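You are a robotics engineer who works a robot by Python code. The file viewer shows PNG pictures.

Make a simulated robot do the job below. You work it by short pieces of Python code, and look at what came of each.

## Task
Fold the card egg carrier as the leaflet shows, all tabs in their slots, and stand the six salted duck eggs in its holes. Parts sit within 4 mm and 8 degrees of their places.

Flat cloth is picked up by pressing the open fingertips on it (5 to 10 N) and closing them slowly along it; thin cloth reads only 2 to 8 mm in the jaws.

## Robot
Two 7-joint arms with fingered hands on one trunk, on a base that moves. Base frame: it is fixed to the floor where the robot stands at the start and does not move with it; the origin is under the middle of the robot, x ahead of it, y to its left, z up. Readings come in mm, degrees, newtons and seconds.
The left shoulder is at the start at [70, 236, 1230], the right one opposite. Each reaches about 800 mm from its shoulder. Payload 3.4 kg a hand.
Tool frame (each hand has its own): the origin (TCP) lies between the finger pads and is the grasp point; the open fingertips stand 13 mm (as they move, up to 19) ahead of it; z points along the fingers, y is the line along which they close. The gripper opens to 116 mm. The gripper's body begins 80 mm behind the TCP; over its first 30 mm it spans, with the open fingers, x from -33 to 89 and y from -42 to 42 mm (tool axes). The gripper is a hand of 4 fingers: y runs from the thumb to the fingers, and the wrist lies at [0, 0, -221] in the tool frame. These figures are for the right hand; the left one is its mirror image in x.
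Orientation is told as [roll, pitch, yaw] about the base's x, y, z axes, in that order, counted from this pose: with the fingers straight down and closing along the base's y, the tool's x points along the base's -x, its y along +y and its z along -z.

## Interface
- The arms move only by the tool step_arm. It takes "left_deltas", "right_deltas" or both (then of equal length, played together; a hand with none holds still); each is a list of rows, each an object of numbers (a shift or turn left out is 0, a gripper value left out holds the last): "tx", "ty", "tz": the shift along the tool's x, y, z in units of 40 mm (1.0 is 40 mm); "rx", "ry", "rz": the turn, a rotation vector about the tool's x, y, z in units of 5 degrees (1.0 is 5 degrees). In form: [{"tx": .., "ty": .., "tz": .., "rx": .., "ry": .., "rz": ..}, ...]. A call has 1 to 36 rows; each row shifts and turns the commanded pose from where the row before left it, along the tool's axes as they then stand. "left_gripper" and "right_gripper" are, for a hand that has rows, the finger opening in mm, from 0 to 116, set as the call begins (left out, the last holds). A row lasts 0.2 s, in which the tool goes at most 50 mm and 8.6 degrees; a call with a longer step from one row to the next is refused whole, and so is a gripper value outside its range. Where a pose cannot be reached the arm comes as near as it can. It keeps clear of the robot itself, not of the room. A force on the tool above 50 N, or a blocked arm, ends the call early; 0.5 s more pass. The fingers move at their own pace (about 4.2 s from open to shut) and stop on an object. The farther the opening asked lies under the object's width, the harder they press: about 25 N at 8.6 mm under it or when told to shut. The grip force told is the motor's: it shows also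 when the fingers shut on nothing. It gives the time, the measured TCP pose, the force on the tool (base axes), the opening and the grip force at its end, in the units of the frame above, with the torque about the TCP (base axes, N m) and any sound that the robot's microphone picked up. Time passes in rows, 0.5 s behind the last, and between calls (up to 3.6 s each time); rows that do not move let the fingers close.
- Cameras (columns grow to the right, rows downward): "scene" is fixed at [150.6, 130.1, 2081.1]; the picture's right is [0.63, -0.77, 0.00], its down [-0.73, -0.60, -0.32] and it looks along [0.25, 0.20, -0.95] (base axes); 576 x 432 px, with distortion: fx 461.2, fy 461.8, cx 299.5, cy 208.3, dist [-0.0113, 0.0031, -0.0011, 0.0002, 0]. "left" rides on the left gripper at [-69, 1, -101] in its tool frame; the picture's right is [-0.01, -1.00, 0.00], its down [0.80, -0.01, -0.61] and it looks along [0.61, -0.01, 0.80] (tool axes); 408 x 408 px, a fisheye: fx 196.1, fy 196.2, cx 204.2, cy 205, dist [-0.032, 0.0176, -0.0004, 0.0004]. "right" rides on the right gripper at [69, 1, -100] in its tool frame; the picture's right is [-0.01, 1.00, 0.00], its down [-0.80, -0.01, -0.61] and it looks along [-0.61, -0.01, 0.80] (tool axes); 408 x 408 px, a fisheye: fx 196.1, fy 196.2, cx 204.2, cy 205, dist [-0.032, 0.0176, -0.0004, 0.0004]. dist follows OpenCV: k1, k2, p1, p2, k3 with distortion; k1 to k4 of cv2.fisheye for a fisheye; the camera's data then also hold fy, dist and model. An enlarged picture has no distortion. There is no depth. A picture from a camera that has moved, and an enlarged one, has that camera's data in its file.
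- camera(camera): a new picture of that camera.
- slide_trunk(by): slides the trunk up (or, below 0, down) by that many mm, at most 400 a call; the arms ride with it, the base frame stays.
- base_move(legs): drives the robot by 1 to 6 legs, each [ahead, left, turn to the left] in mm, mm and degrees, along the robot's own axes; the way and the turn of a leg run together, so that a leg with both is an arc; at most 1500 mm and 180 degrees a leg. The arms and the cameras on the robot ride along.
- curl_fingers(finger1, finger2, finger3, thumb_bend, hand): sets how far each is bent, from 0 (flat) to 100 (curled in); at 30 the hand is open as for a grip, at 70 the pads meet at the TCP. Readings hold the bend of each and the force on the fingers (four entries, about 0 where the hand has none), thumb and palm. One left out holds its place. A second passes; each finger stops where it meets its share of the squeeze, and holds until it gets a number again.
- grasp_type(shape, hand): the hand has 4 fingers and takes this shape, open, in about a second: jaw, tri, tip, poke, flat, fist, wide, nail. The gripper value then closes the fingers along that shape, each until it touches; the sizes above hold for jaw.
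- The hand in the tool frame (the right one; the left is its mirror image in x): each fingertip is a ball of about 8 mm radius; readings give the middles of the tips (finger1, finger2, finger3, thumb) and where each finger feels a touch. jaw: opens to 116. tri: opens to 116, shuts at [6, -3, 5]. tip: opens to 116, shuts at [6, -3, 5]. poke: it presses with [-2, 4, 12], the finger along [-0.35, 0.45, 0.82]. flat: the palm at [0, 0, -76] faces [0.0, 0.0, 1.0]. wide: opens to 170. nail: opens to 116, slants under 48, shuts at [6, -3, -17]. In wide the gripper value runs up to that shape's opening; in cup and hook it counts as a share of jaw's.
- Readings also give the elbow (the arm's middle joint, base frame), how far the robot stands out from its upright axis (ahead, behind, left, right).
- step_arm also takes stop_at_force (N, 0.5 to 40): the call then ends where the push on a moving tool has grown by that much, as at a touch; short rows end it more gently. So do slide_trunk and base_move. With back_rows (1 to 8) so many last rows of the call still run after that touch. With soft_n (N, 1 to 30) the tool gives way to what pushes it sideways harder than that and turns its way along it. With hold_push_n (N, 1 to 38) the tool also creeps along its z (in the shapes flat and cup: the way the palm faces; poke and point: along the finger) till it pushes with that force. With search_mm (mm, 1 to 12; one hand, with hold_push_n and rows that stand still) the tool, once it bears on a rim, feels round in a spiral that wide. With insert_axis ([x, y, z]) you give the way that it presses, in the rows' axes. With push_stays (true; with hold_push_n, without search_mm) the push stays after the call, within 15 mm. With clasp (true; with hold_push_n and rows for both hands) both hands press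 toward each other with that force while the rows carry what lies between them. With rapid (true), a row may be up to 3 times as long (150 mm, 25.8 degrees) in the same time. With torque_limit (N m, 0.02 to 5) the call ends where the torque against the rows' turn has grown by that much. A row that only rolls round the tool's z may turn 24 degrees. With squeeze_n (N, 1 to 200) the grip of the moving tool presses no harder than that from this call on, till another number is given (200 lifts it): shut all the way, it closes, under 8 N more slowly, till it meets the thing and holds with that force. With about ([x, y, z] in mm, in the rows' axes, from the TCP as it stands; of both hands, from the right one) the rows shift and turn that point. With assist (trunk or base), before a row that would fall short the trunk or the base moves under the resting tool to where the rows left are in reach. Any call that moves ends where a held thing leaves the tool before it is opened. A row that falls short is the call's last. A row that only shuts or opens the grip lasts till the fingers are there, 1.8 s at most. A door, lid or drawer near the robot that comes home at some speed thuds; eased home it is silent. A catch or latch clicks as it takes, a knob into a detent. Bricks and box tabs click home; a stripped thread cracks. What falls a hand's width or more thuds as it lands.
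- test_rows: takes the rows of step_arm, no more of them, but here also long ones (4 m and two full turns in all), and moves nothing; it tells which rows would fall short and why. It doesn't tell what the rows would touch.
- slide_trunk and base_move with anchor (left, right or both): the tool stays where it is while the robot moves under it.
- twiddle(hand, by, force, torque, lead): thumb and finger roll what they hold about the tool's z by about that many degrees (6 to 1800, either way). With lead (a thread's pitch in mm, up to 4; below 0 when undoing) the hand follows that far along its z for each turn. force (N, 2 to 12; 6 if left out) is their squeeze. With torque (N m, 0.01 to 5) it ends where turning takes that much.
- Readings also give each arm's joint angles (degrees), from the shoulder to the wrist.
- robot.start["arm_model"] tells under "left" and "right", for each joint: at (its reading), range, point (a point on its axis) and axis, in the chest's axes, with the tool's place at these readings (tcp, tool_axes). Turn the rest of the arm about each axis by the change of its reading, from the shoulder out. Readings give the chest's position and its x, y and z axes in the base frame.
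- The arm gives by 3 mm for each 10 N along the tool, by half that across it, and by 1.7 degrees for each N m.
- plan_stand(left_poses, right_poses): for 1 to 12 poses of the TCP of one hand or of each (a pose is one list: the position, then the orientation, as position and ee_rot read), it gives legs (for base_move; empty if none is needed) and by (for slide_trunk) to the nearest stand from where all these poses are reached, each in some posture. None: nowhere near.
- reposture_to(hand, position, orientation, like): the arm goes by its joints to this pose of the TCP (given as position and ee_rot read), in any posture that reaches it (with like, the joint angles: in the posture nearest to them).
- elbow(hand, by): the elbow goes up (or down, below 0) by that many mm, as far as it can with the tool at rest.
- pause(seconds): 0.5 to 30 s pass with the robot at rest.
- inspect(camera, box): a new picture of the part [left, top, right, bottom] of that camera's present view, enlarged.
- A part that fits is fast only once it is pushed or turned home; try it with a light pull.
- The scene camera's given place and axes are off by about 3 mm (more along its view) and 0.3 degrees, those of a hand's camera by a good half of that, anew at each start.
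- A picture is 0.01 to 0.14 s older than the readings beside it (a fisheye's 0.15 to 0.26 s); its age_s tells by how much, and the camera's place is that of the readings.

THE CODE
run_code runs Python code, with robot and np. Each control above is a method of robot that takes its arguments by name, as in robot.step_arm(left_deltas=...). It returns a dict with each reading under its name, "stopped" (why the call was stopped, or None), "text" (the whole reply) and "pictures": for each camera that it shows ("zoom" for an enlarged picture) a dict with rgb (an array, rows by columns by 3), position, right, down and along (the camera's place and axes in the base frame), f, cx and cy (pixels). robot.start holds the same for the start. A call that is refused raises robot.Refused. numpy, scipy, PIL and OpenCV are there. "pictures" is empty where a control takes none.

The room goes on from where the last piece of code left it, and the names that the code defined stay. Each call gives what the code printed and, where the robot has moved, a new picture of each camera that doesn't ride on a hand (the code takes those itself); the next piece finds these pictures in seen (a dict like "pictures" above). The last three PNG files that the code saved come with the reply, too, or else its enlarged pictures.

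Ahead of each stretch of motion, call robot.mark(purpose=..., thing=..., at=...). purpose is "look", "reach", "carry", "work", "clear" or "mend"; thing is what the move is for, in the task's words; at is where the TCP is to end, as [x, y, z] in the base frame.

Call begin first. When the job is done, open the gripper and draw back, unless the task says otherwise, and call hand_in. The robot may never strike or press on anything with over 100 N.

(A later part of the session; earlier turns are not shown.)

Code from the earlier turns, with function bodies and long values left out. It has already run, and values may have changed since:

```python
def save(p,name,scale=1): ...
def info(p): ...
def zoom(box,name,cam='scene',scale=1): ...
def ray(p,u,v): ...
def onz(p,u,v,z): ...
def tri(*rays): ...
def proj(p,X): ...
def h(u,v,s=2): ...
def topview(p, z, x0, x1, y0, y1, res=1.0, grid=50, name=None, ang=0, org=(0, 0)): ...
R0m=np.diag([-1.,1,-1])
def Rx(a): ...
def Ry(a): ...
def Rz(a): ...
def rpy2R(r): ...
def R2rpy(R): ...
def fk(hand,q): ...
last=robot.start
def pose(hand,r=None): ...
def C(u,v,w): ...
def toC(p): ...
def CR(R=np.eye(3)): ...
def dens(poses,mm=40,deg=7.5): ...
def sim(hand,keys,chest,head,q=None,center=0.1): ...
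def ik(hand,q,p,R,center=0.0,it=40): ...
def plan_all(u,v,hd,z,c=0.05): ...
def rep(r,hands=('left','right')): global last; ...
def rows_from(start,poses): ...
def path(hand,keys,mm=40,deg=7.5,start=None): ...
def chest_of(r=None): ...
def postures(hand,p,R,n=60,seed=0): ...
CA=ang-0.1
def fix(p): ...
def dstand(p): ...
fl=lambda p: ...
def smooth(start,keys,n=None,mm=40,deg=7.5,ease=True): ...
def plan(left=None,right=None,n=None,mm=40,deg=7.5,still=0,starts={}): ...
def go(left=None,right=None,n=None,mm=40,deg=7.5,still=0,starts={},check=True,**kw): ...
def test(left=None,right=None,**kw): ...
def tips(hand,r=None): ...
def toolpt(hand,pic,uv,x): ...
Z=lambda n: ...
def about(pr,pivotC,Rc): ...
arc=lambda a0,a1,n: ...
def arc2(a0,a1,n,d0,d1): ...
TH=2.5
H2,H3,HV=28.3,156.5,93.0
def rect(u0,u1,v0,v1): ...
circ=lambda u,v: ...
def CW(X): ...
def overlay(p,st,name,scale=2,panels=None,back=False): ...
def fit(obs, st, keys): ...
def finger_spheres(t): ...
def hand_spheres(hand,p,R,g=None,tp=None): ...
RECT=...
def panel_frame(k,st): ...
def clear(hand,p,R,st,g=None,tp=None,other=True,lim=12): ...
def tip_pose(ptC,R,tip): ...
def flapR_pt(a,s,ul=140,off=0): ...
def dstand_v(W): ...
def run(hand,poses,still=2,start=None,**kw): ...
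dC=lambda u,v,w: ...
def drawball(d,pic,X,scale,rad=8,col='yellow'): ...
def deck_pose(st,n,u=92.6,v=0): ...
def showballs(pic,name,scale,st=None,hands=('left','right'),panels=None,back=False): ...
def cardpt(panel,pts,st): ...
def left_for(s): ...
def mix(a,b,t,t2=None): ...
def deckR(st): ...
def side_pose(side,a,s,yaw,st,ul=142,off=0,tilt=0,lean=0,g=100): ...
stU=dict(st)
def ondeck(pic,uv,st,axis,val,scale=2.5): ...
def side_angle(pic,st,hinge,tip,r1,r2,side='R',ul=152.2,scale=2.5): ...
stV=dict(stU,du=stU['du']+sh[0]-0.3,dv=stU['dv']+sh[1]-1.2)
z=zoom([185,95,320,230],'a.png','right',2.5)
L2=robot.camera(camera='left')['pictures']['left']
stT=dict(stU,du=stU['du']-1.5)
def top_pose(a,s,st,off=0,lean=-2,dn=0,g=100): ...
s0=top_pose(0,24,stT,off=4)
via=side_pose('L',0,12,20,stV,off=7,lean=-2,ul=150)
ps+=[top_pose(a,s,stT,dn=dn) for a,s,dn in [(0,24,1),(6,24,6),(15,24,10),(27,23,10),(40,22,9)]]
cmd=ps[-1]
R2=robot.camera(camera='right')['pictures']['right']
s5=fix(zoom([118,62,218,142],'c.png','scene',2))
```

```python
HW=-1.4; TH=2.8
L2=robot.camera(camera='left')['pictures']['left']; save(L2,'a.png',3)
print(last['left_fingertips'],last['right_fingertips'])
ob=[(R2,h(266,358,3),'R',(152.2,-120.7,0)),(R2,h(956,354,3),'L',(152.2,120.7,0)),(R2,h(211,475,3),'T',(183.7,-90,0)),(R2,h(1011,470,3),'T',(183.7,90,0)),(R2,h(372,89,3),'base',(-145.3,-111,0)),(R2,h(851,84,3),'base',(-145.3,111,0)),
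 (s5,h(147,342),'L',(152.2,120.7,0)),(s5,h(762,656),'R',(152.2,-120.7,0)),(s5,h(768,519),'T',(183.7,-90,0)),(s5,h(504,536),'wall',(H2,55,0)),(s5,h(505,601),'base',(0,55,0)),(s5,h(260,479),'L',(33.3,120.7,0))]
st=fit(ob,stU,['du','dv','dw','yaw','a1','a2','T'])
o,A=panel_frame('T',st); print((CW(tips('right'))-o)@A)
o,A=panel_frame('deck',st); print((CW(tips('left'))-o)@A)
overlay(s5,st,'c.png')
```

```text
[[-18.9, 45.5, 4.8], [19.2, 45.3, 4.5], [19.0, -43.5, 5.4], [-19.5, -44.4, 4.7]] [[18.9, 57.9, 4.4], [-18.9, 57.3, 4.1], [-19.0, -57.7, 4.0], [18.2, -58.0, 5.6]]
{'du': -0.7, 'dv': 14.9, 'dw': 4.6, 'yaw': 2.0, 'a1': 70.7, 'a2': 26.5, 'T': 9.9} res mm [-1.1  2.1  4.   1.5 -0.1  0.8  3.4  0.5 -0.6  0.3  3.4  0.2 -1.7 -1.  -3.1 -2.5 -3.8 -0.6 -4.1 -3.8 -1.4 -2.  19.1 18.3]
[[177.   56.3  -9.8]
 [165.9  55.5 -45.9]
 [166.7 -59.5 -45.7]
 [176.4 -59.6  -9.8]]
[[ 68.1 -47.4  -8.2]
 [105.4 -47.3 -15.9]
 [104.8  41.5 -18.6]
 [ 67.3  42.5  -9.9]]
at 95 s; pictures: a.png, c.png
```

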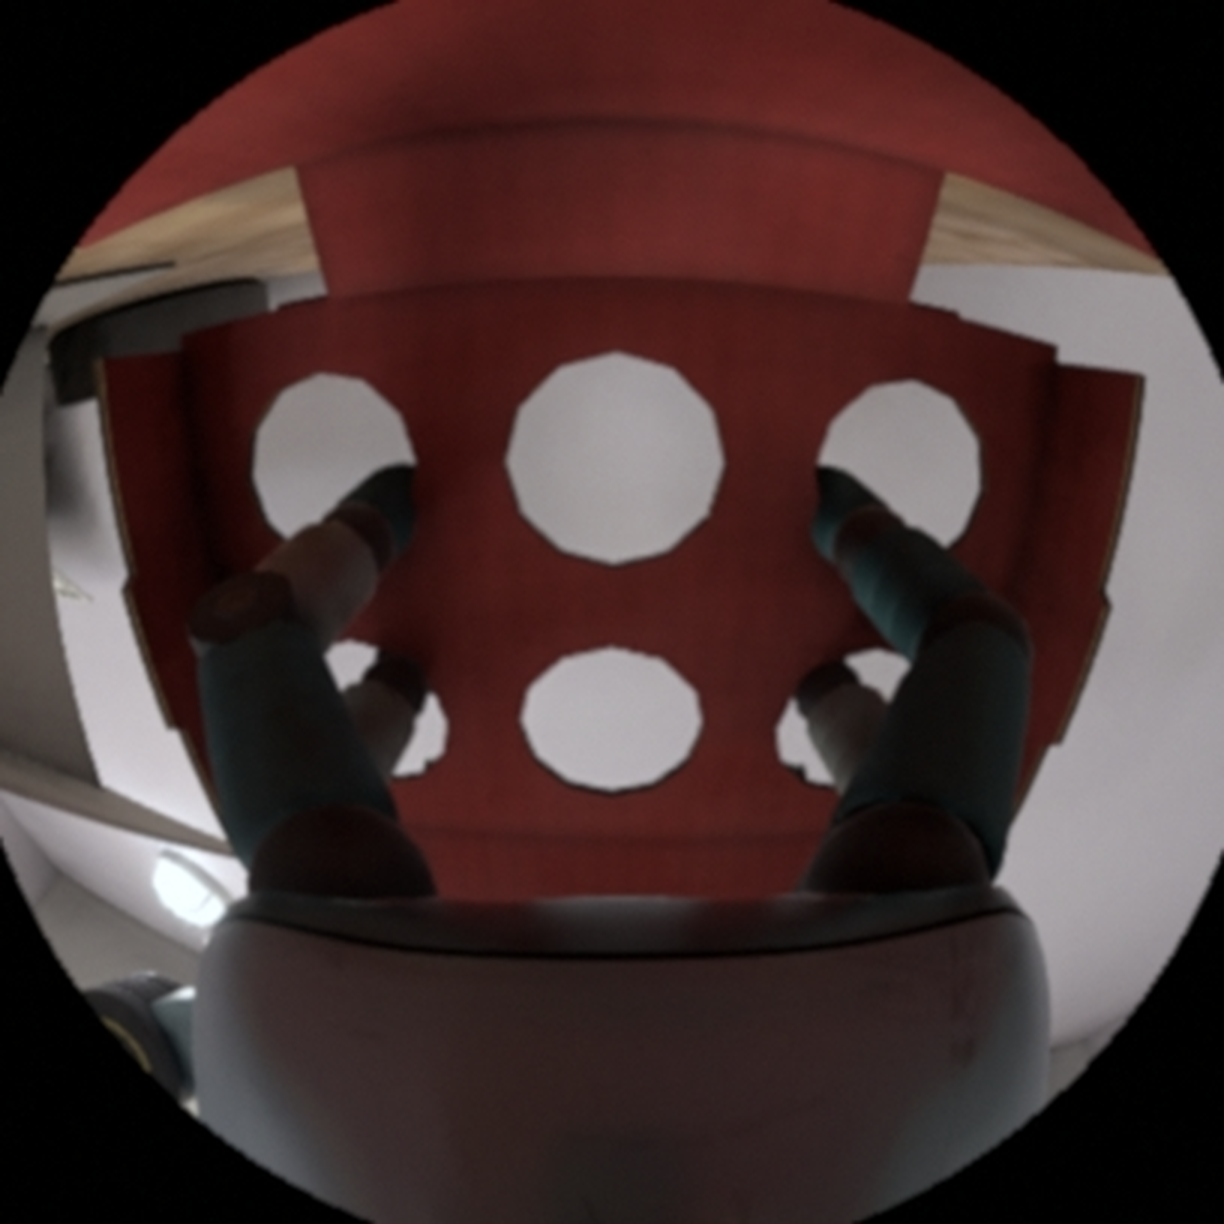

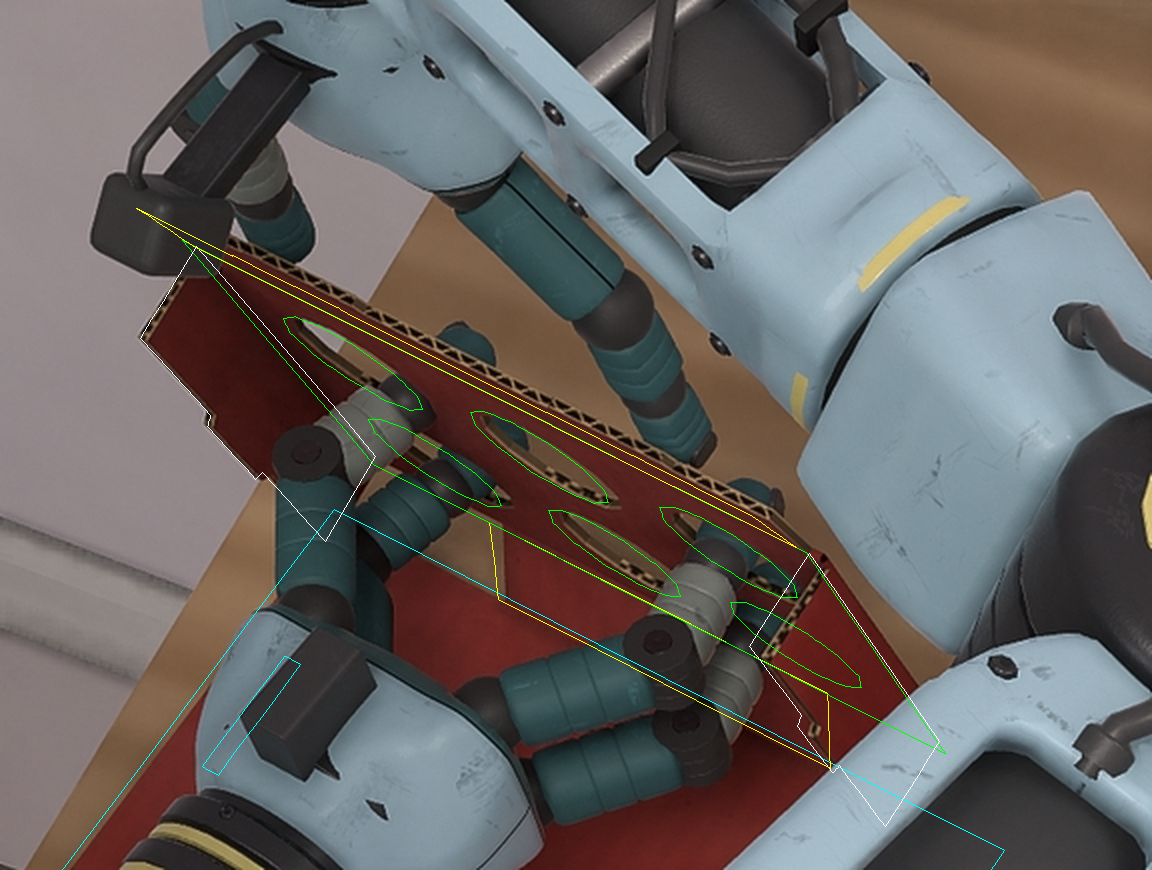

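```python
ob=ob[:-1]+[(L2,h(910,301,3),'wall',(H2,55,0)),(L2,h(329,296,3),'wall',(H2,-55,0)),(L2,h(616,352,3),'deck',(44.2,0,0)),(L2,h(612,646,3),'deck',(101.6,0,0)),(L2,h(945,174,3),'base',(0,55,0)),(L2,h(294,167,3),'base',(0,-55,0))]
st=fit(ob,stU,['du','dv','dw','yaw','a1','a2','T'])
o,A=panel_frame('T',st); print((CW(tips('right'))-o)@A)
o,A=panel_frame('deck',st); print((CW(tips('left'))-o)@A)
pr,Rr=pose('right')
stE=dict(st,dw=st['dw']+2.2)
def edge_pose(a,pre,st,fw=0):
    s={**st,'T':a}; E=CW(cardpt('T',[186.4-pre,0,-TH],s))[0]
    return (E+Rz(CA+2)@[5.5-fw,0,5.8]-Rr@[19,0,5],Rr)
for a,pre in [(8,-1),(10,2),(16,3.5),(25,3.5),(36,3),(48,2.5)]: print(a,toC(edge_pose(a,pre,stE)[0])-toC(pr))
```

```text
{'du': -1.1, 'dv': 13.5, 'dw': 1.7, 'yaw': 2.0, 'a1': 66.0, 'a2': 31.8, 'T': 6.5} res mm [ 0.1  1.5  0.6  0.5  1.3  0.7  0.   0.3 -0.7  0.8  0.9  0.3  1.3  1.9 -0.8  0.2 -0.9  0.8 -0.7 -2.7  0.4  0.5  0.9  0.  -1.8 -0.2 -0.3  0.  -0.1  1.4  0.8
 -0.9 -1.3 -0.3]
[[181.3  57.6  -9.5]
 [171.9  56.9 -46.1]
 [172.7 -58.1 -46. ]
 [180.7 -58.3  -9.6]]
[[ 72.  -46.1  -7.5]
 [109.2 -45.9 -15.6]
 [108.6  42.8 -18.3]
 [ 71.2  43.8  -9.1]]
8 [-3.   0.2 12.3]
10 [-3.1  0.2  9.2]
16 [-5.3  0.1  6.9]
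25 [-9.  -0.   5.2]
36 [-13.5  -0.2   2.6]
48 [-17.8  -0.3  -1.2]
at 95 s; pictures: none, as the robot has not moved
```

```python
ps=[(pr+dC(0,0,4),Rr),(pr+dC(-0.7,0,8),Rr),edge_pose(7,0,stE),edge_pose(10,2,stE),edge_pose(16,3.5,stE),edge_pose(25,3.5,stE),edge_pose(36,3,stE)]
pl,Rl=pose('left'); lp=[(pl+[0,0,1.5],Rl)]+[(pl+[0,0,3],Rl)]*6
r=robot.step_arm(left_deltas=rows_from((pl,Rl),lp)+Z(2),right_deltas=rows_from((pr,Rr),ps)+Z(2),right_gripper=84); rep(r); cmd=ps[-1]
R2=robot.camera(camera='right')['pictures']['right']; showballs(R2,'b.png',3,{**stE,'T':36},panels=['deck','R','T','L'])
s5=fix(zoom([118,62,218,142],'c.png','scene',2))
L2=robot.camera(camera='left')['pictures']['left']; save(L2,'a.png',3)
```

```text
t 97.0 stopped: None
left C [10.6 14.4 90.1] base [465.2 857.9 942.1] rpyC [  -1.    85.2 -179.9] F_C [-4.3 -0.3 -2.5] M [-0.02, -0.37, 0.17] grip 72.3 22.1 ff [27.3, 28.1, 27.3, 0.0, 29.3, 0.0] q [12.8, 20.2, -78.5, 86.1, -78.2, -61.7, 20.5]
right C [ -0.4  13.7 187. ] base [ 454.4  855.6 1039. ] rpyC [0.  0.5 1.8] F_C [ 5.  -0.3  2.5] M [0.09, 0.03, -0.11] grip 81.9 0.2 ff [4.0, 0.0, 0.0, 0.1, 1.1, 0.1] q [56.6, 11.8, -67.7, 91.4, 57.2, -103.0, -10.6]
  * left_mean force [-4.48, -0.74, -3.04]
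  * left_touch [[-15.3, 43.6, -1.8], [14.8, 43.6, -11.1], [14.5, -43.1, -13.1], [-15.8, -41.6, -2.9]]
  * right_mean force [3.89, 0.47, 3.24]
  * right_touch [[23.0, 52.7, 12.3], None, None, [24.2, -52.9, 11.7]]
  * left joints allow a turn about the tool's z of [220.0, -150.0]
  * right joints allow a turn about the tool's z of [190.0, -170.0]
at 97 s; pictures: scene, b.png, c.png, a.png
```

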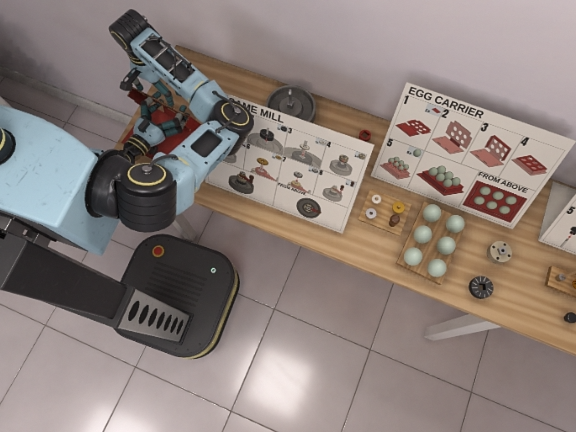

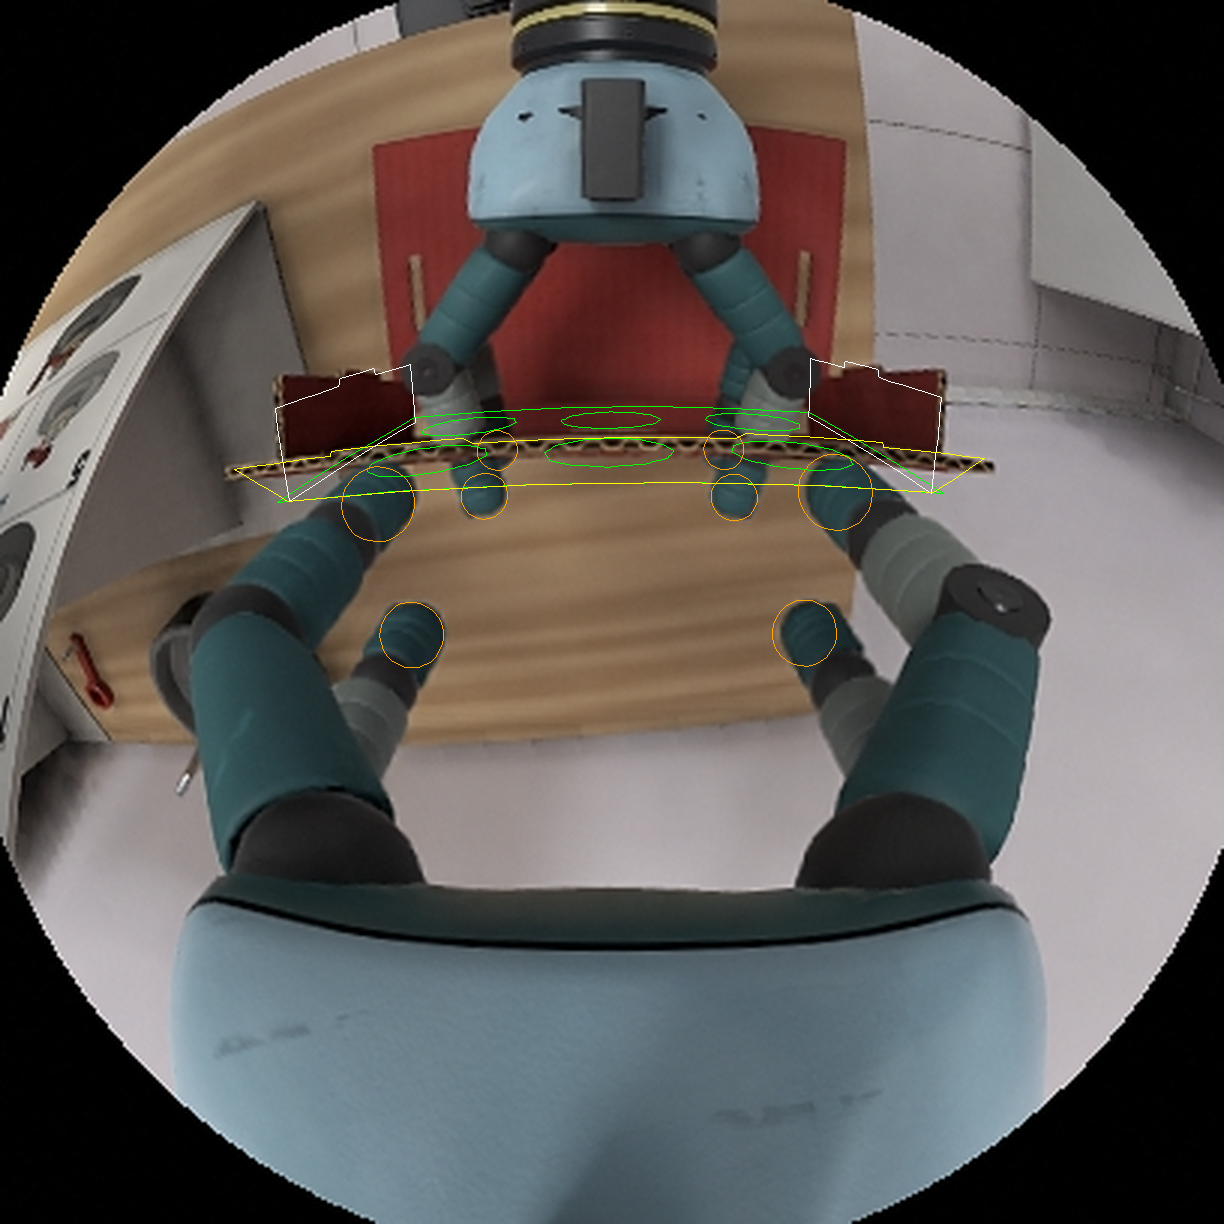

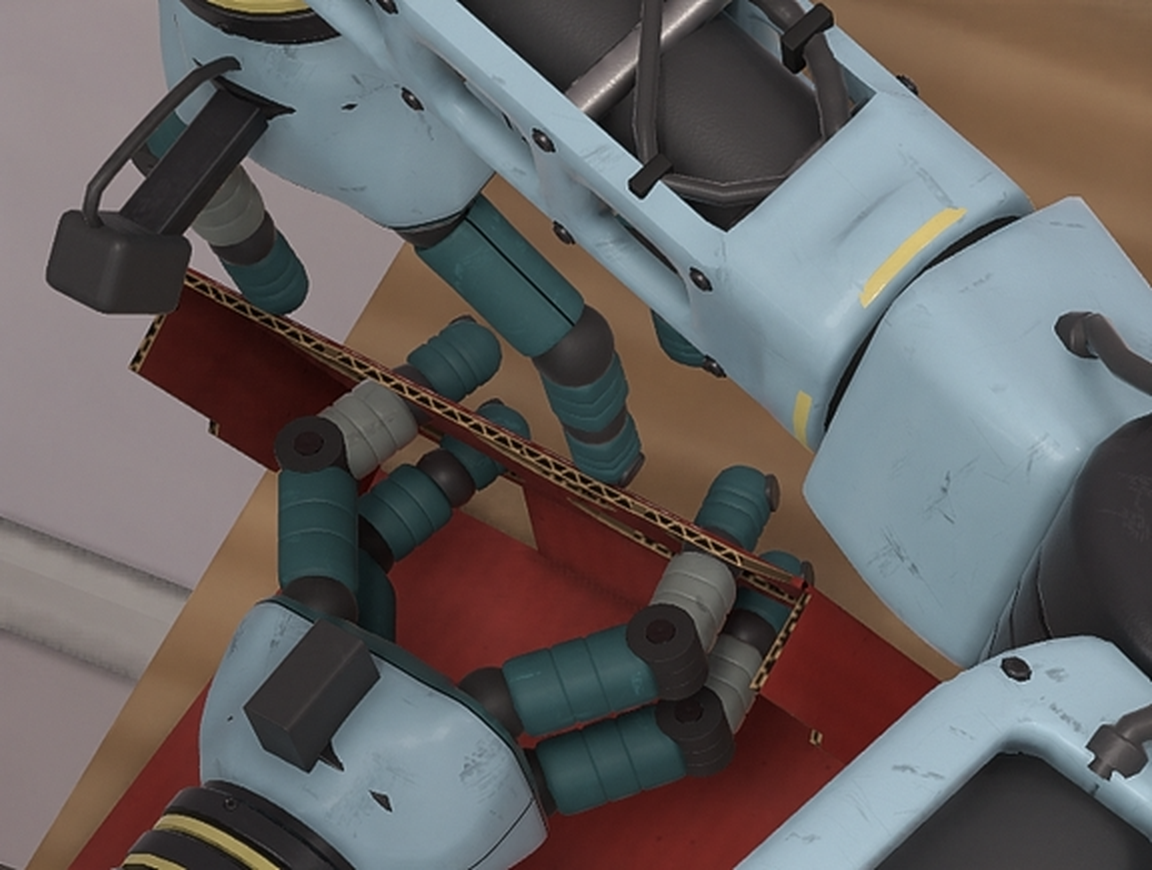

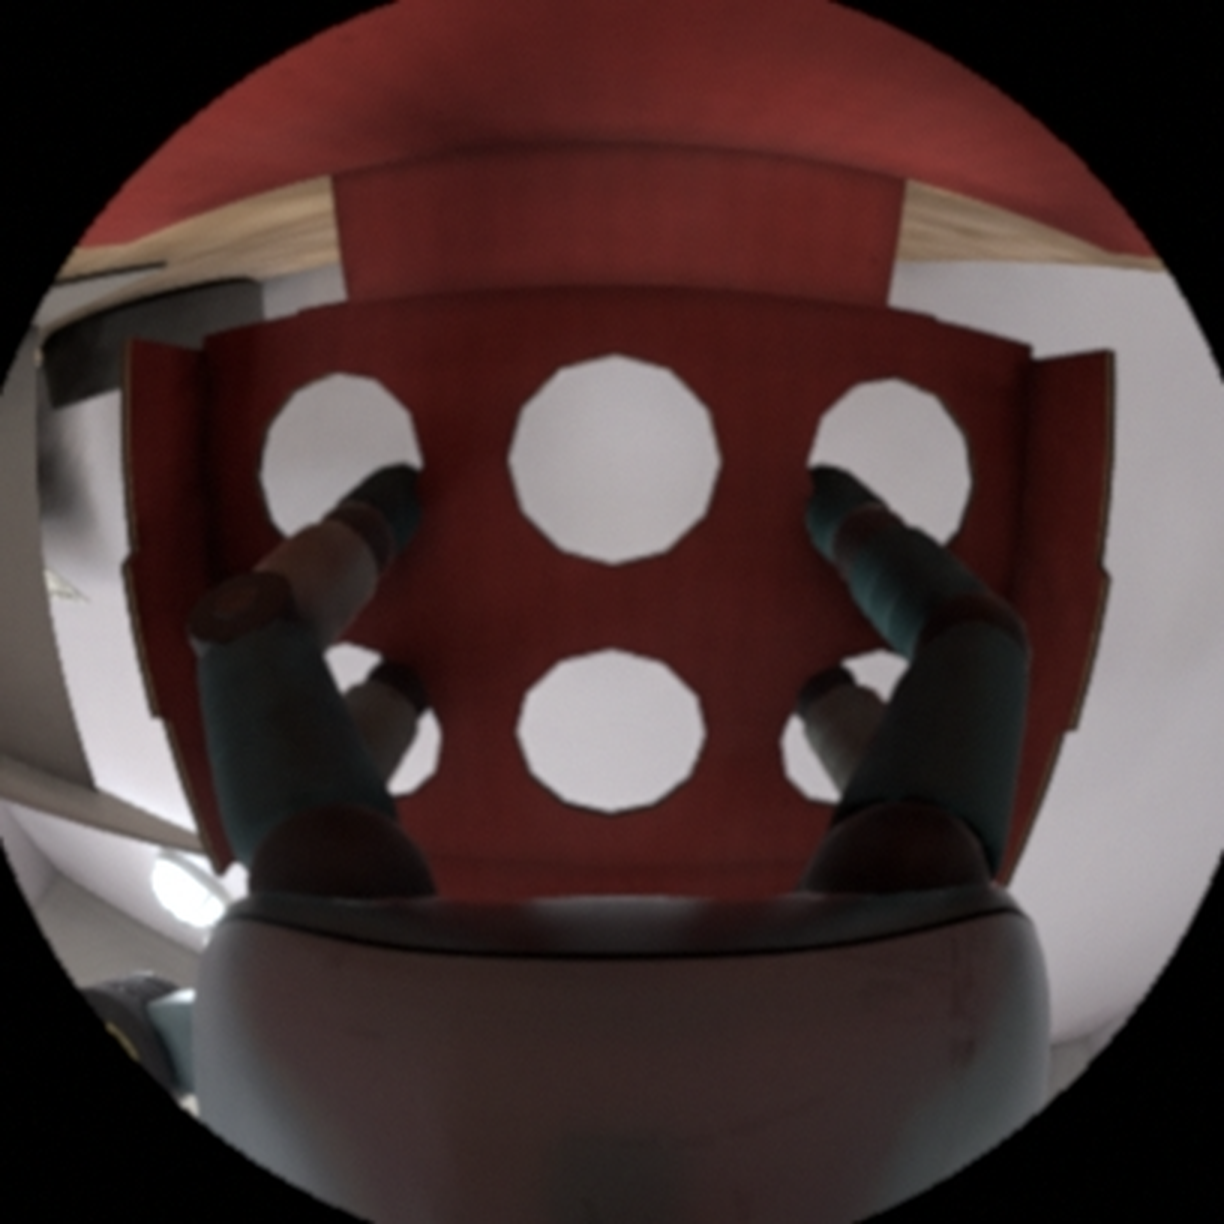

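```python
pr,Rr=pose('right')
ps=[(pr+dC(0.3,0,-3),Rr),(pr+dC(0.3,0,-6),Rr),(pr+dC(0,0,-8.5),Rr),(pr+dC(-1,0,-11),Rr)]
r=run('right',ps,still=3)
R2=robot.camera(camera='right')['pictures']['right']; showballs(R2,'b.png',3)
s5=fix(zoom([118,62,218,142],'c.png','scene',2))
L2=robot.camera(camera='left')['pictures']['left']; save(L2,'a.png',3)
```

```text
t 98.7 stopped: stopped in row 7 (right hand): the held thing left the tool; the commanded pose is now the measured one
left C [12.6 13.7 91. ] base [467.2 857.5 943. ] rpyC [ -4.2  85.  176.5] F_C [-2.2 -0.3 -1. ] M [0.06, -0.07, -0.14] grip 71.7 19.7 ff [22.2, 23.4, 21.2, 0.0, 25.1, 0.0] q [13.0, 20.5, -78.4, 86.6, -77.7, -61.1, 19.8]
right C [ -2.7  13.2 176.3] base [ 452.2  854.8 1028.3] rpyC [-0.3  0.6  2.2] F_C [2.2 0.2 2.4] M [-0.1, -0.02, 0.1] grip 84.2 0.0 ff [0.0, 0.0, 0.0, 0.0, 2.4, 0.0] q [55.7, 11.9, -68.6, 90.9, 56.4, -102.0, -11.2]
  * left_mean force [-2.76, -0.57, -2.37]
  * left_touch [[-15.1, 42.4, -0.4], [15.2, 43.1, -12.9], [14.8, -41.9, -18.3], [-15.6, -42.9, -4.8]]
  * right_mean force [2.46, 0.47, 2.95]
  * right_touch [None, None, None, [22.5, -55.3, 12.6]]
  * right joints allow a turn about the tool's z of [190.0, -160.0]
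  * stopped in row 7 (right hand) the held thing left the tool; the commanded pose is now the measured one
at 99 s; pictures: scene, b.png, c.png, a.png
```

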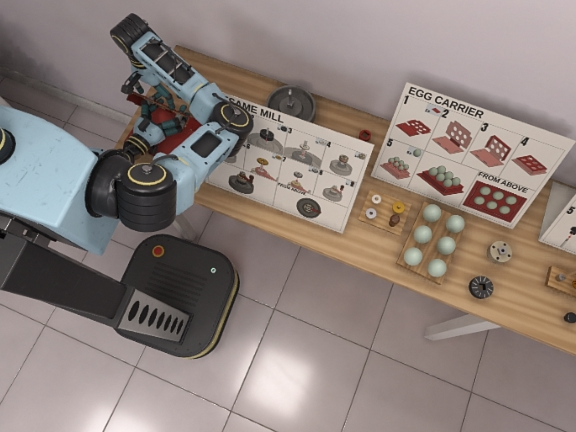

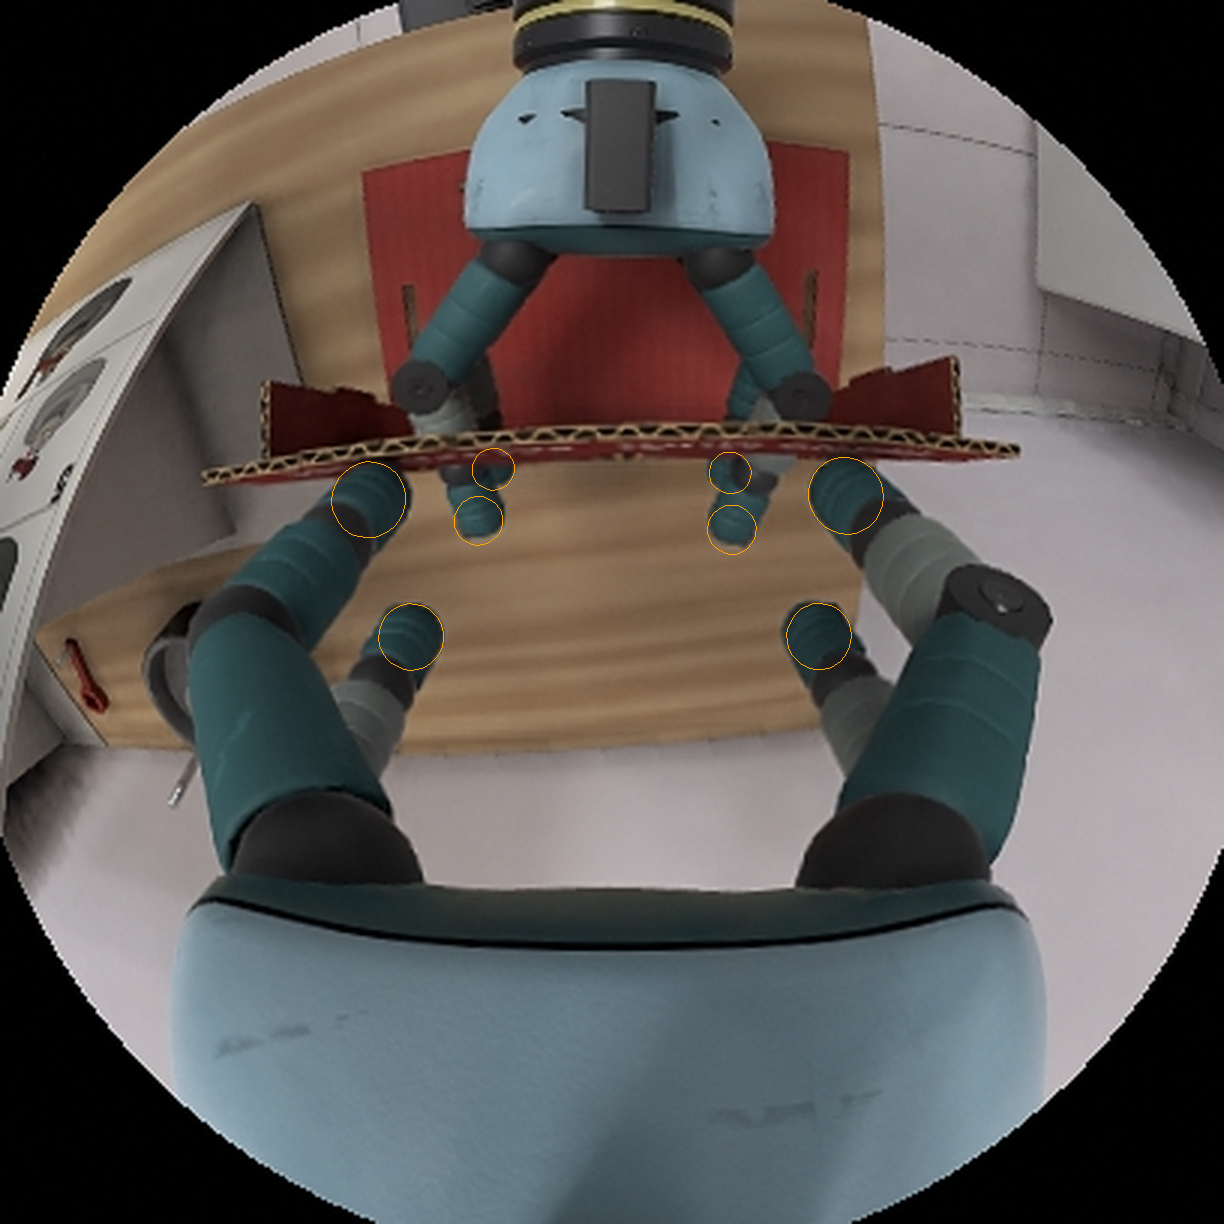

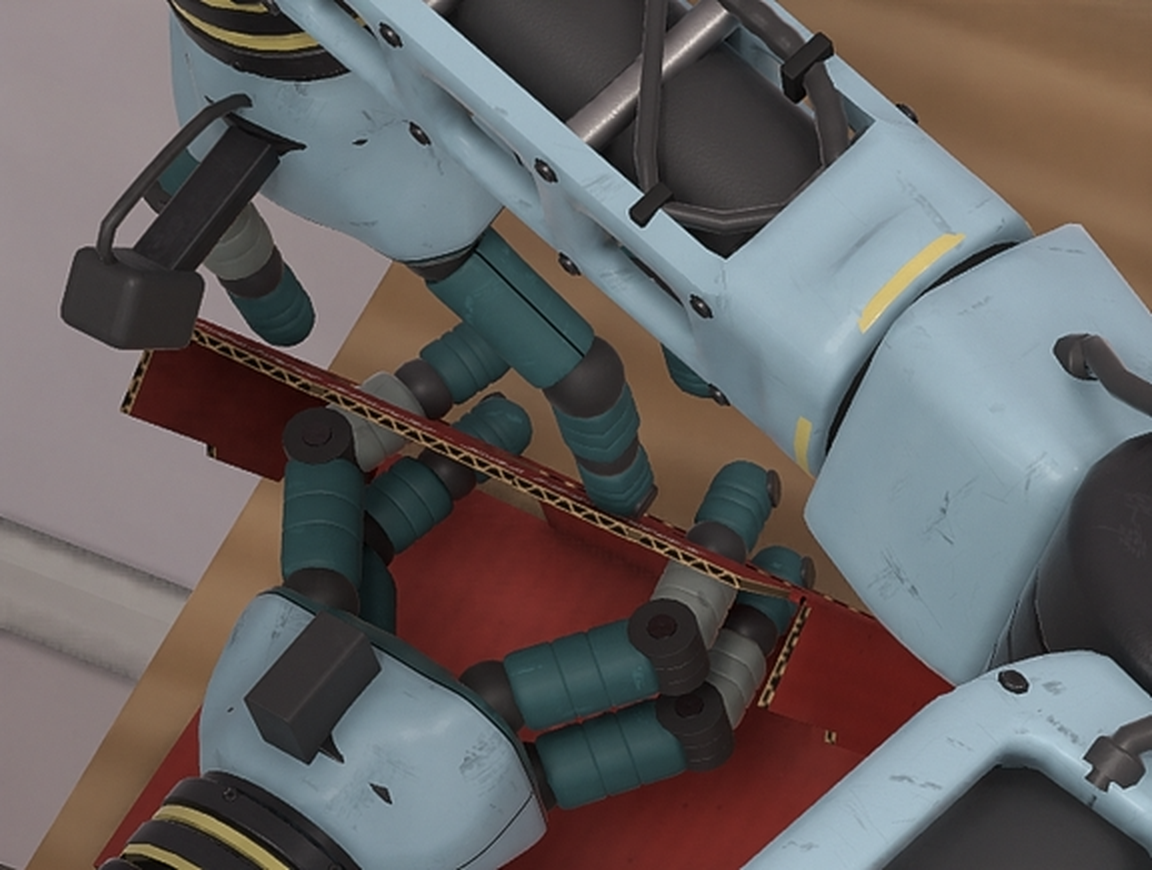

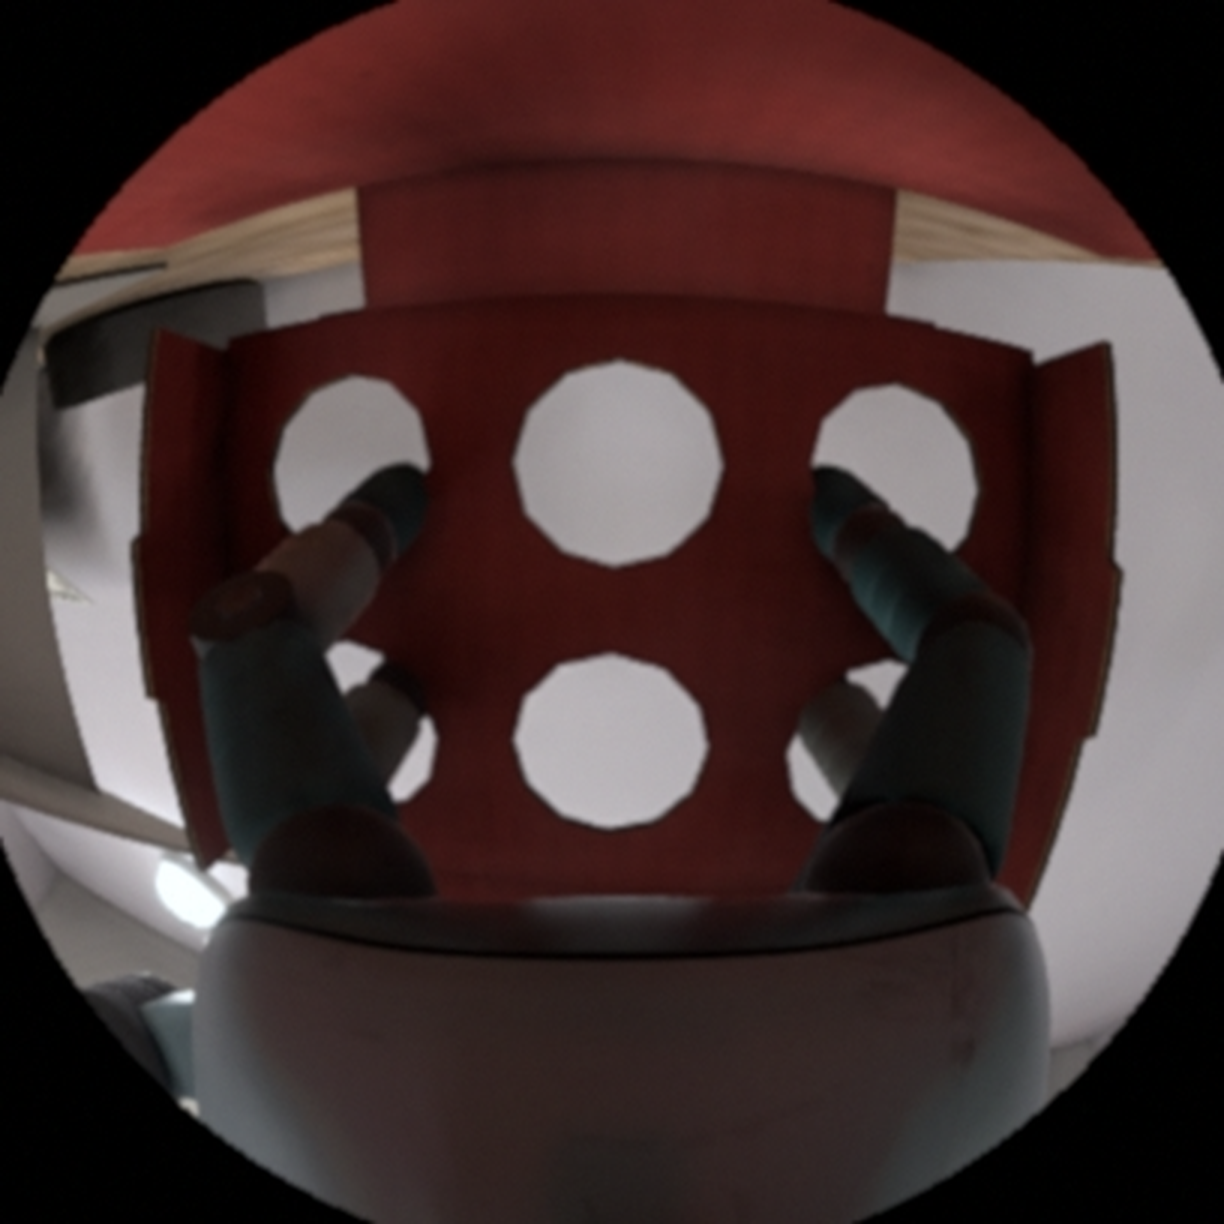

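```python
ob=[(R2,h(272,380,3),'R',(152.2,-120.7,0)),(R2,h(947,356,3),'L',(152.2,120.7,0)),(R2,h(202,473,3),'T',(183.7,-90,0)),(R2,h(1019,445,3),'T',(183.7,90,0)),(R2,h(361,172,3),'base',(-145.3,-111,0)),(R2,h(849,154,3),'base',(-145.3,111,0)),
 (s5,h(130,415),'L',(152.2,120.7,0)),(s5,h(757,703),'R',(152.2,-120.7,0)),(s5,h(731,589),'T',(183.7,-90,0)),
 (L2,h(886,314,3),'wall',(H2,55,0)),(L2,h(367,307,3),'wall',(H2,-55,0)),(L2,h(620,360,3),'deck',(44.2,0,0)),(L2,h(611,653,3),'deck',(101.6,0,0)),(L2,h(896,190,3),'base',(0,55,0)),(L2,h(357,188,3),'base',(0,-55,0))]
st=fit(ob,st,['du','dv','dw','yaw','a1','a2','T'])
o,A=panel_frame('deck',st); print((CW(tips('left'))-o)@A)
def deck_at(st,ang,yaw=None):
    # deck turned about the lower fingers
    s=dict(st); P0=cardpt('deck',[76,0,-1.4],st)[0]
    da=ang-(st['a1']+st['a2']); s['a1']+=da*0.45; s['a2']+=da*0.55
    if yaw is not None: s['yaw']=yaw
    d=P0-cardpt('deck',[76,0,-1.4],s)[0]; s['du']+=d[0]; s['dv']+=d[1]; s['dw']+=d[2]; return s
def fork_pose(s,phi,ul=148,v=-36,n=8,yaw=None):
    R=CR(Rz(s['yaw'] if yaw is None else yaw)@Ry(-phi)); return (CW(cardpt('deck',[ul,v,n],s))[0]-R@[19,0,5],R)
def flap_range(p,R,s,g):
    W,rad,names=hand_spheres('right',p,R,g); far=np.array([n[:2] in('f1','f2') for n in names]); near=np.array([n[:2] in('f0','f3') for n in names]); out=[]
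    for a in np.arange(-10,120,1.0):
        o,A=panel_frame('T',{**s,'T':a}); X=(W-o)@A; d=np.linalg.norm(X-np.clip(X,[H3,-90,-TH],[184.5,90,0]),axis=1)-rad
        if d[far].min()>0 and d[near].min()>-0.3: out.append(a)
    return (out[0],out[-1]) if out else None
for ang,phi in [(108,45),(108,50),(108,55),(97,55),(87,55),(87,60),(87,65)]:
  for ul in (150,144):
    s=deck_at(st,ang); p,R=fork_pose(s,phi,ul); print(ang,phi,ul,toC(p),flap_range(p,R,s,50),{k:v for k,v in clear('right',p,R,s,50).items() if k not in('T','deck')})
```

```text
{'du': 26.1, 'dv': 15.6, 'dw': 4.8, 'yaw': 3.9, 'a1': 84.3, 'a2': 28.8, 'T': 3.4} res mm [-0.1  0.8  0.6  0.3  1.1  0.   0.3 -0.1 -0.8  1.1  2.3 -0.2  2.   0.7 -0.6  0.8  0.9  0.3  0.9 -0.2 -1.   0.1 -0.  -0.3  0.2  0.9  0.8  0.1 -0.7  0.4]
[[ 71.2 -46.5  -2.6]
 [104.1 -45.  -20. ]
 [103.2  37.5 -25.7]
 [ 69.3  43.3  -7.1]]
108 45 150 [ -9.3 -22.9 159.9] (np.float64(-10.0), np.float64(29.0)) {'R': (11.5, 'f3d'), 'other': (16.2, 'f3tip')}
108 45 144 [ -7.5 -22.7 154.1] (np.float64(-2.0), np.float64(34.0)) {'R': (8.8, 'f3d'), 'other': (12.3, 'f3tip')}
108 50 150 [-10.8 -23.  160.6] (np.float64(-5.0), np.float64(34.0)) {'R': (11.2, 'f3d'), 'other': (16.2, 'f3tip')}
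108 50 144 [ -9.  -22.8 154.9] (np.float64(4.0), np.float64(40.0)) {'R': (8.5, 'f3d'), 'other': (12.3, 'f3tip')}
108 55 150 [-12.4 -23.1 161.3] (np.float64(0.0), np.float64(40.0)) {'R': (10.9, 'f3d'), 'other': (12.2, 'f0p')}
108 55 144 [-10.6 -23.  155.6] (np.float64(10.0), np.float64(47.0)) {'R': (7.9, 'f3d'), 'other': (8.2, 'f0p')}
97 55 150 [  1.  -22.2 166.1] (np.float64(10.0), np.float64(50.0)) {'R': (9.8, 'f3d'), 'other': (18.1, 'cam')}
97 55 144 [  1.8 -22.1 160.2] (np.float64(22.0), np.float64(59.0)) {'R': (6.3, 'f3d'), 'other': (14.3, 'cam')}
87 55 150 [ 13.8 -21.3 168.2] (np.float64(18.0), np.float64(59.0)) {'R': (8.1, 'f3d'), 'other': (15.4, 'cam')}
87 55 144 [ 13.5 -21.3 162.2] (np.float64(31.0), np.float64(69.0)) {'R': (4.9, 'f3d'), 'other': (12.6, 'cam')}
87 60 150 [ 12.2 -21.4 168.8] (np.float64(21.0), np.float64(63.0)) {'R': (7.2, 'f3d'), 'other': (11.1, 'cam')}
87 60 144 [ 11.9 -21.4 162.8] (np.float64(36.0), np.float64(74.0)) {'R': (4.6, 'f3d'), 'other': (6.5, 'cam')}
87 65 150 [ 10.5 -21.5 169.1] (np.float64(25.0), np.float64(67.0)) {'R': (6.3, 'f3d'), 'other': (2.8, 'cam')}
87 65 144 [ 10.2 -21.5 163.1] (np.float64(40.0), np.float64(79.0)) {'R': (4.5, 'f3d'), 'other': (-1.5, 'cam')}
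at 99 s; pictures: none, as the robot has not moved
```

```python
zs=zoom([100,55,220,145],'zs.png')
pl=robot.camera(camera='left')['pictures']['left']; pr=robot.camera(camera='right')['pictures']['right']
save(pl,'pl.png',2); save(pr,'pr.png',2)
print(last['text'])
```

```text
time_s: 98.7
left_position: [467.2, 857.5, 943.0]
left_ee_rot: [-4.2, 85.0, -175.1]
left_contact_force: [-2.1, -0.6, -1.0]
left_mean force: [-2.76, -0.57, -2.37]
left_moment: [0.06, -0.07, -0.14]
left_grip_width: 71.7
left_grip_force: 19.7
left_shape: jaw
left_bend: [45.0, 46.0, 48.0, 44.0]
left_finger forces: [22.2, 23.4, 21.2, 0.0, 25.1, 0.0]
left_fingertips: [[-18.9, 45.5, 4.8], [18.3, 43.6, 4.5], [19.3, -39.1, 5.4], [-19.5, -44.4, 4.7]]
left_touch: [[-15.1, 42.4, -0.4], [15.2, 43.1, -12.9], [14.8, -41.9, -18.3], [-15.6, -42.9, -4.8]]
left_joint angles: [13.0, 20.5, -78.4, 86.6, -77.7, -61.1, 19.8]
left_elbow: [67.7, 1033.7, 1094.1]
right_position: [452.2, 854.8, 1028.3]
right_ee_rot: [-0.3, 0.6, 10.6]
right_contact_force: [2.2, 0.5, 2.4]
right_mean force: [2.46, 0.47, 2.95]
right_moment: [-0.1, -0.02, 0.1]
right_grip_width: 84.2
right_grip_force: 0.0
right_shape: jaw
right_bend: [41.0, 41.0, 42.0, 41.0]
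right_finger forces: [0.0, 0.0, 0.0, 0.0, 2.4, 0.0]
right_fingertips: [[18.3, 49.0, 5.0], [-18.9, 50.1, 4.7], [-18.4, -48.1, 5.0], [18.4, -50.1, 5.1]]
right_touch: [-, -, -, [22.5, -55.3, 12.6]]
right_joint angles: [55.7, 11.9, -68.6, 90.9, 56.4, -102.0, -11.2]
right_elbow: [425.2, 555.1, 1205.9]
right joints allow a turn about the tool's z of: [190.0, -160.0]
trunk travel left (down, up): [-857.0, 83.0]
robot x, y, heading: [46.9, 700.4, 20.2]
stands out: [480.0, 263.0, 374.0, 332.0]
chest position: [51.8, 701.7, 1350.5]
chest axes: [[0.9376, 0.3477, -0.0021], [-0.3477, 0.9376, -0.0002], [0.0019, 0.001, 1.0]]
stopped in row 7 (right hand): the held thing left the tool; the commanded pose is now the measured one
at 99 s; pictures: zs.png, pl.png, pr.png
```

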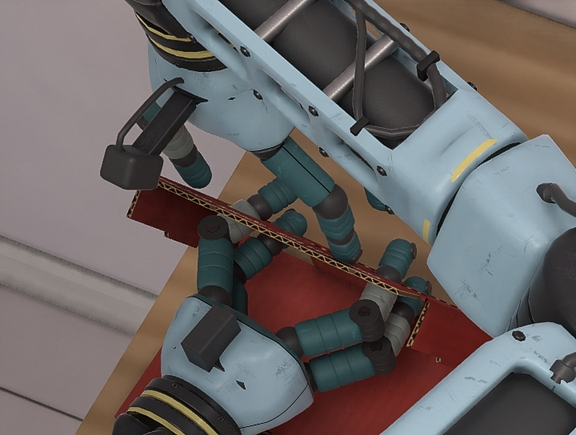

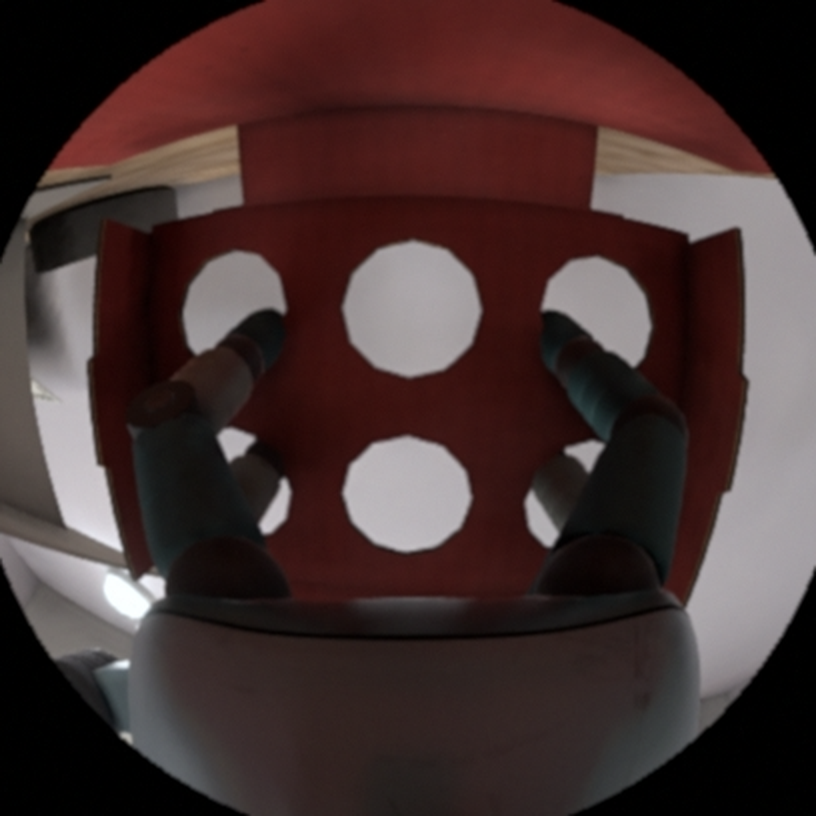

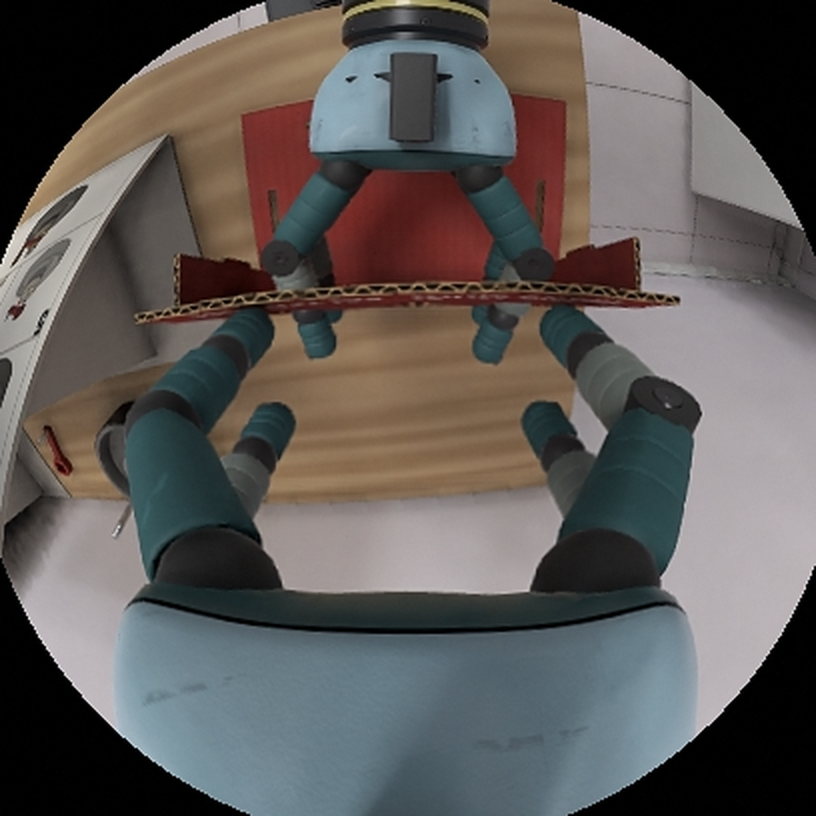

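```python
p0,R0=pose('right')
s0={**deck_at(st,110),'T':0}
kA=[(p0+dC(3,-8,14),CR(Rz(3)@Ry(-4))), fork_pose(s0,12,200,-26,4), fork_pose(s0,20,186,-36,17), fork_pose(s0,25,165,-36,16), fork_pose(s0,27,149,-36,11)]
P=smooth((p0,R0),kA,n=10)
for i,(p,R) in enumerate(P):
    g=max(50,84-5.5*(i+1)+5)
    print(i,toC(p),g,clear('right',p,R,s0,g,lim=10),'|',{k:v for k,v in clear('right',p,R,{**st,'T':0},g,lim=6).items() if k in RECT})
print(robot.test_rows(right_deltas=rows_from((p0,R0),P+[fork_pose(deck_at(st,87),58,145)]))['text'])
print(toC(p0), cardpt('T',[186.4,0,-TH],st),cardpt('T',[186.4,0,-TH],s0))
```

```text
0 [  0.3   8.6 186.1] 83.5 {'T': (-1.7, 'f3tip')} | {'T': (4.3, 'f3tip')}
1 [ -0.6   3.  192. ] 78.0 {'T': (0.9, 'f3tip')} | {}
2 [ -7.5  -4.1 196.2] 72.5 {'T': (2.3, 'f0tip')} | {'T': (5.2, 'f3tip')}
3 [-15.7 -11.1 198.6] 67.0 {'T': (6.4, 'f0tip')} | {}
4 [-20.3 -16.3 197.9] 61.5 {'T': (7.8, 'f3tip')} | {}
5 [-24.1 -21.2 192.7] 56.0 {'T': (7.6, 'f3tip')} | {'T': (3.7, 'f3tip')}
6 [-26.1 -23.9 185.2] 50.5 {'T': (8.7, 'f3tip'), 'other': (29.4, 'f0tip')} | {'T': (2.8, 'f3tip')}
7 [-24.2 -23.9 176.4] 50 {'T': (9.5, 'f1d'), 'other': (26.1, 'f0tip')} | {'T': (3.7, 'f3d')}
8 [-18.7 -23.5 165. ] 50 {'deck': (9.6, 'f3tip'), 'T': (7.9, 'f3tip'), 'other': (23.2, 'f3tip')} | {'deck': (5.9, 'f3tip'), 'T': (3.0, 'f3tip')}
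9 [ -9.4 -22.9 152.8] 50 {'deck': (3.0, 'f3tip'), 'T': (3.9, 'f3d'), 'other': (12.3, 'f3tip')} | {'deck': (-1.1, 'f3tip'), 'T': (-0.6, 'f3d')}
every row is in reach
right fingertips at the last pose, as now bent (base frame): [[457.0, 872.0, 997.0], [476.0, 876.0, 1029.0], [498.0, 779.0, 1029.0], [478.0, 774.0, 997.0]]
[ -2.7  13.2 176.3] [[-33.6  11.6 176.8]] [[-26.2  12.1 179.6]]
at 99 s; pictures: scene
```

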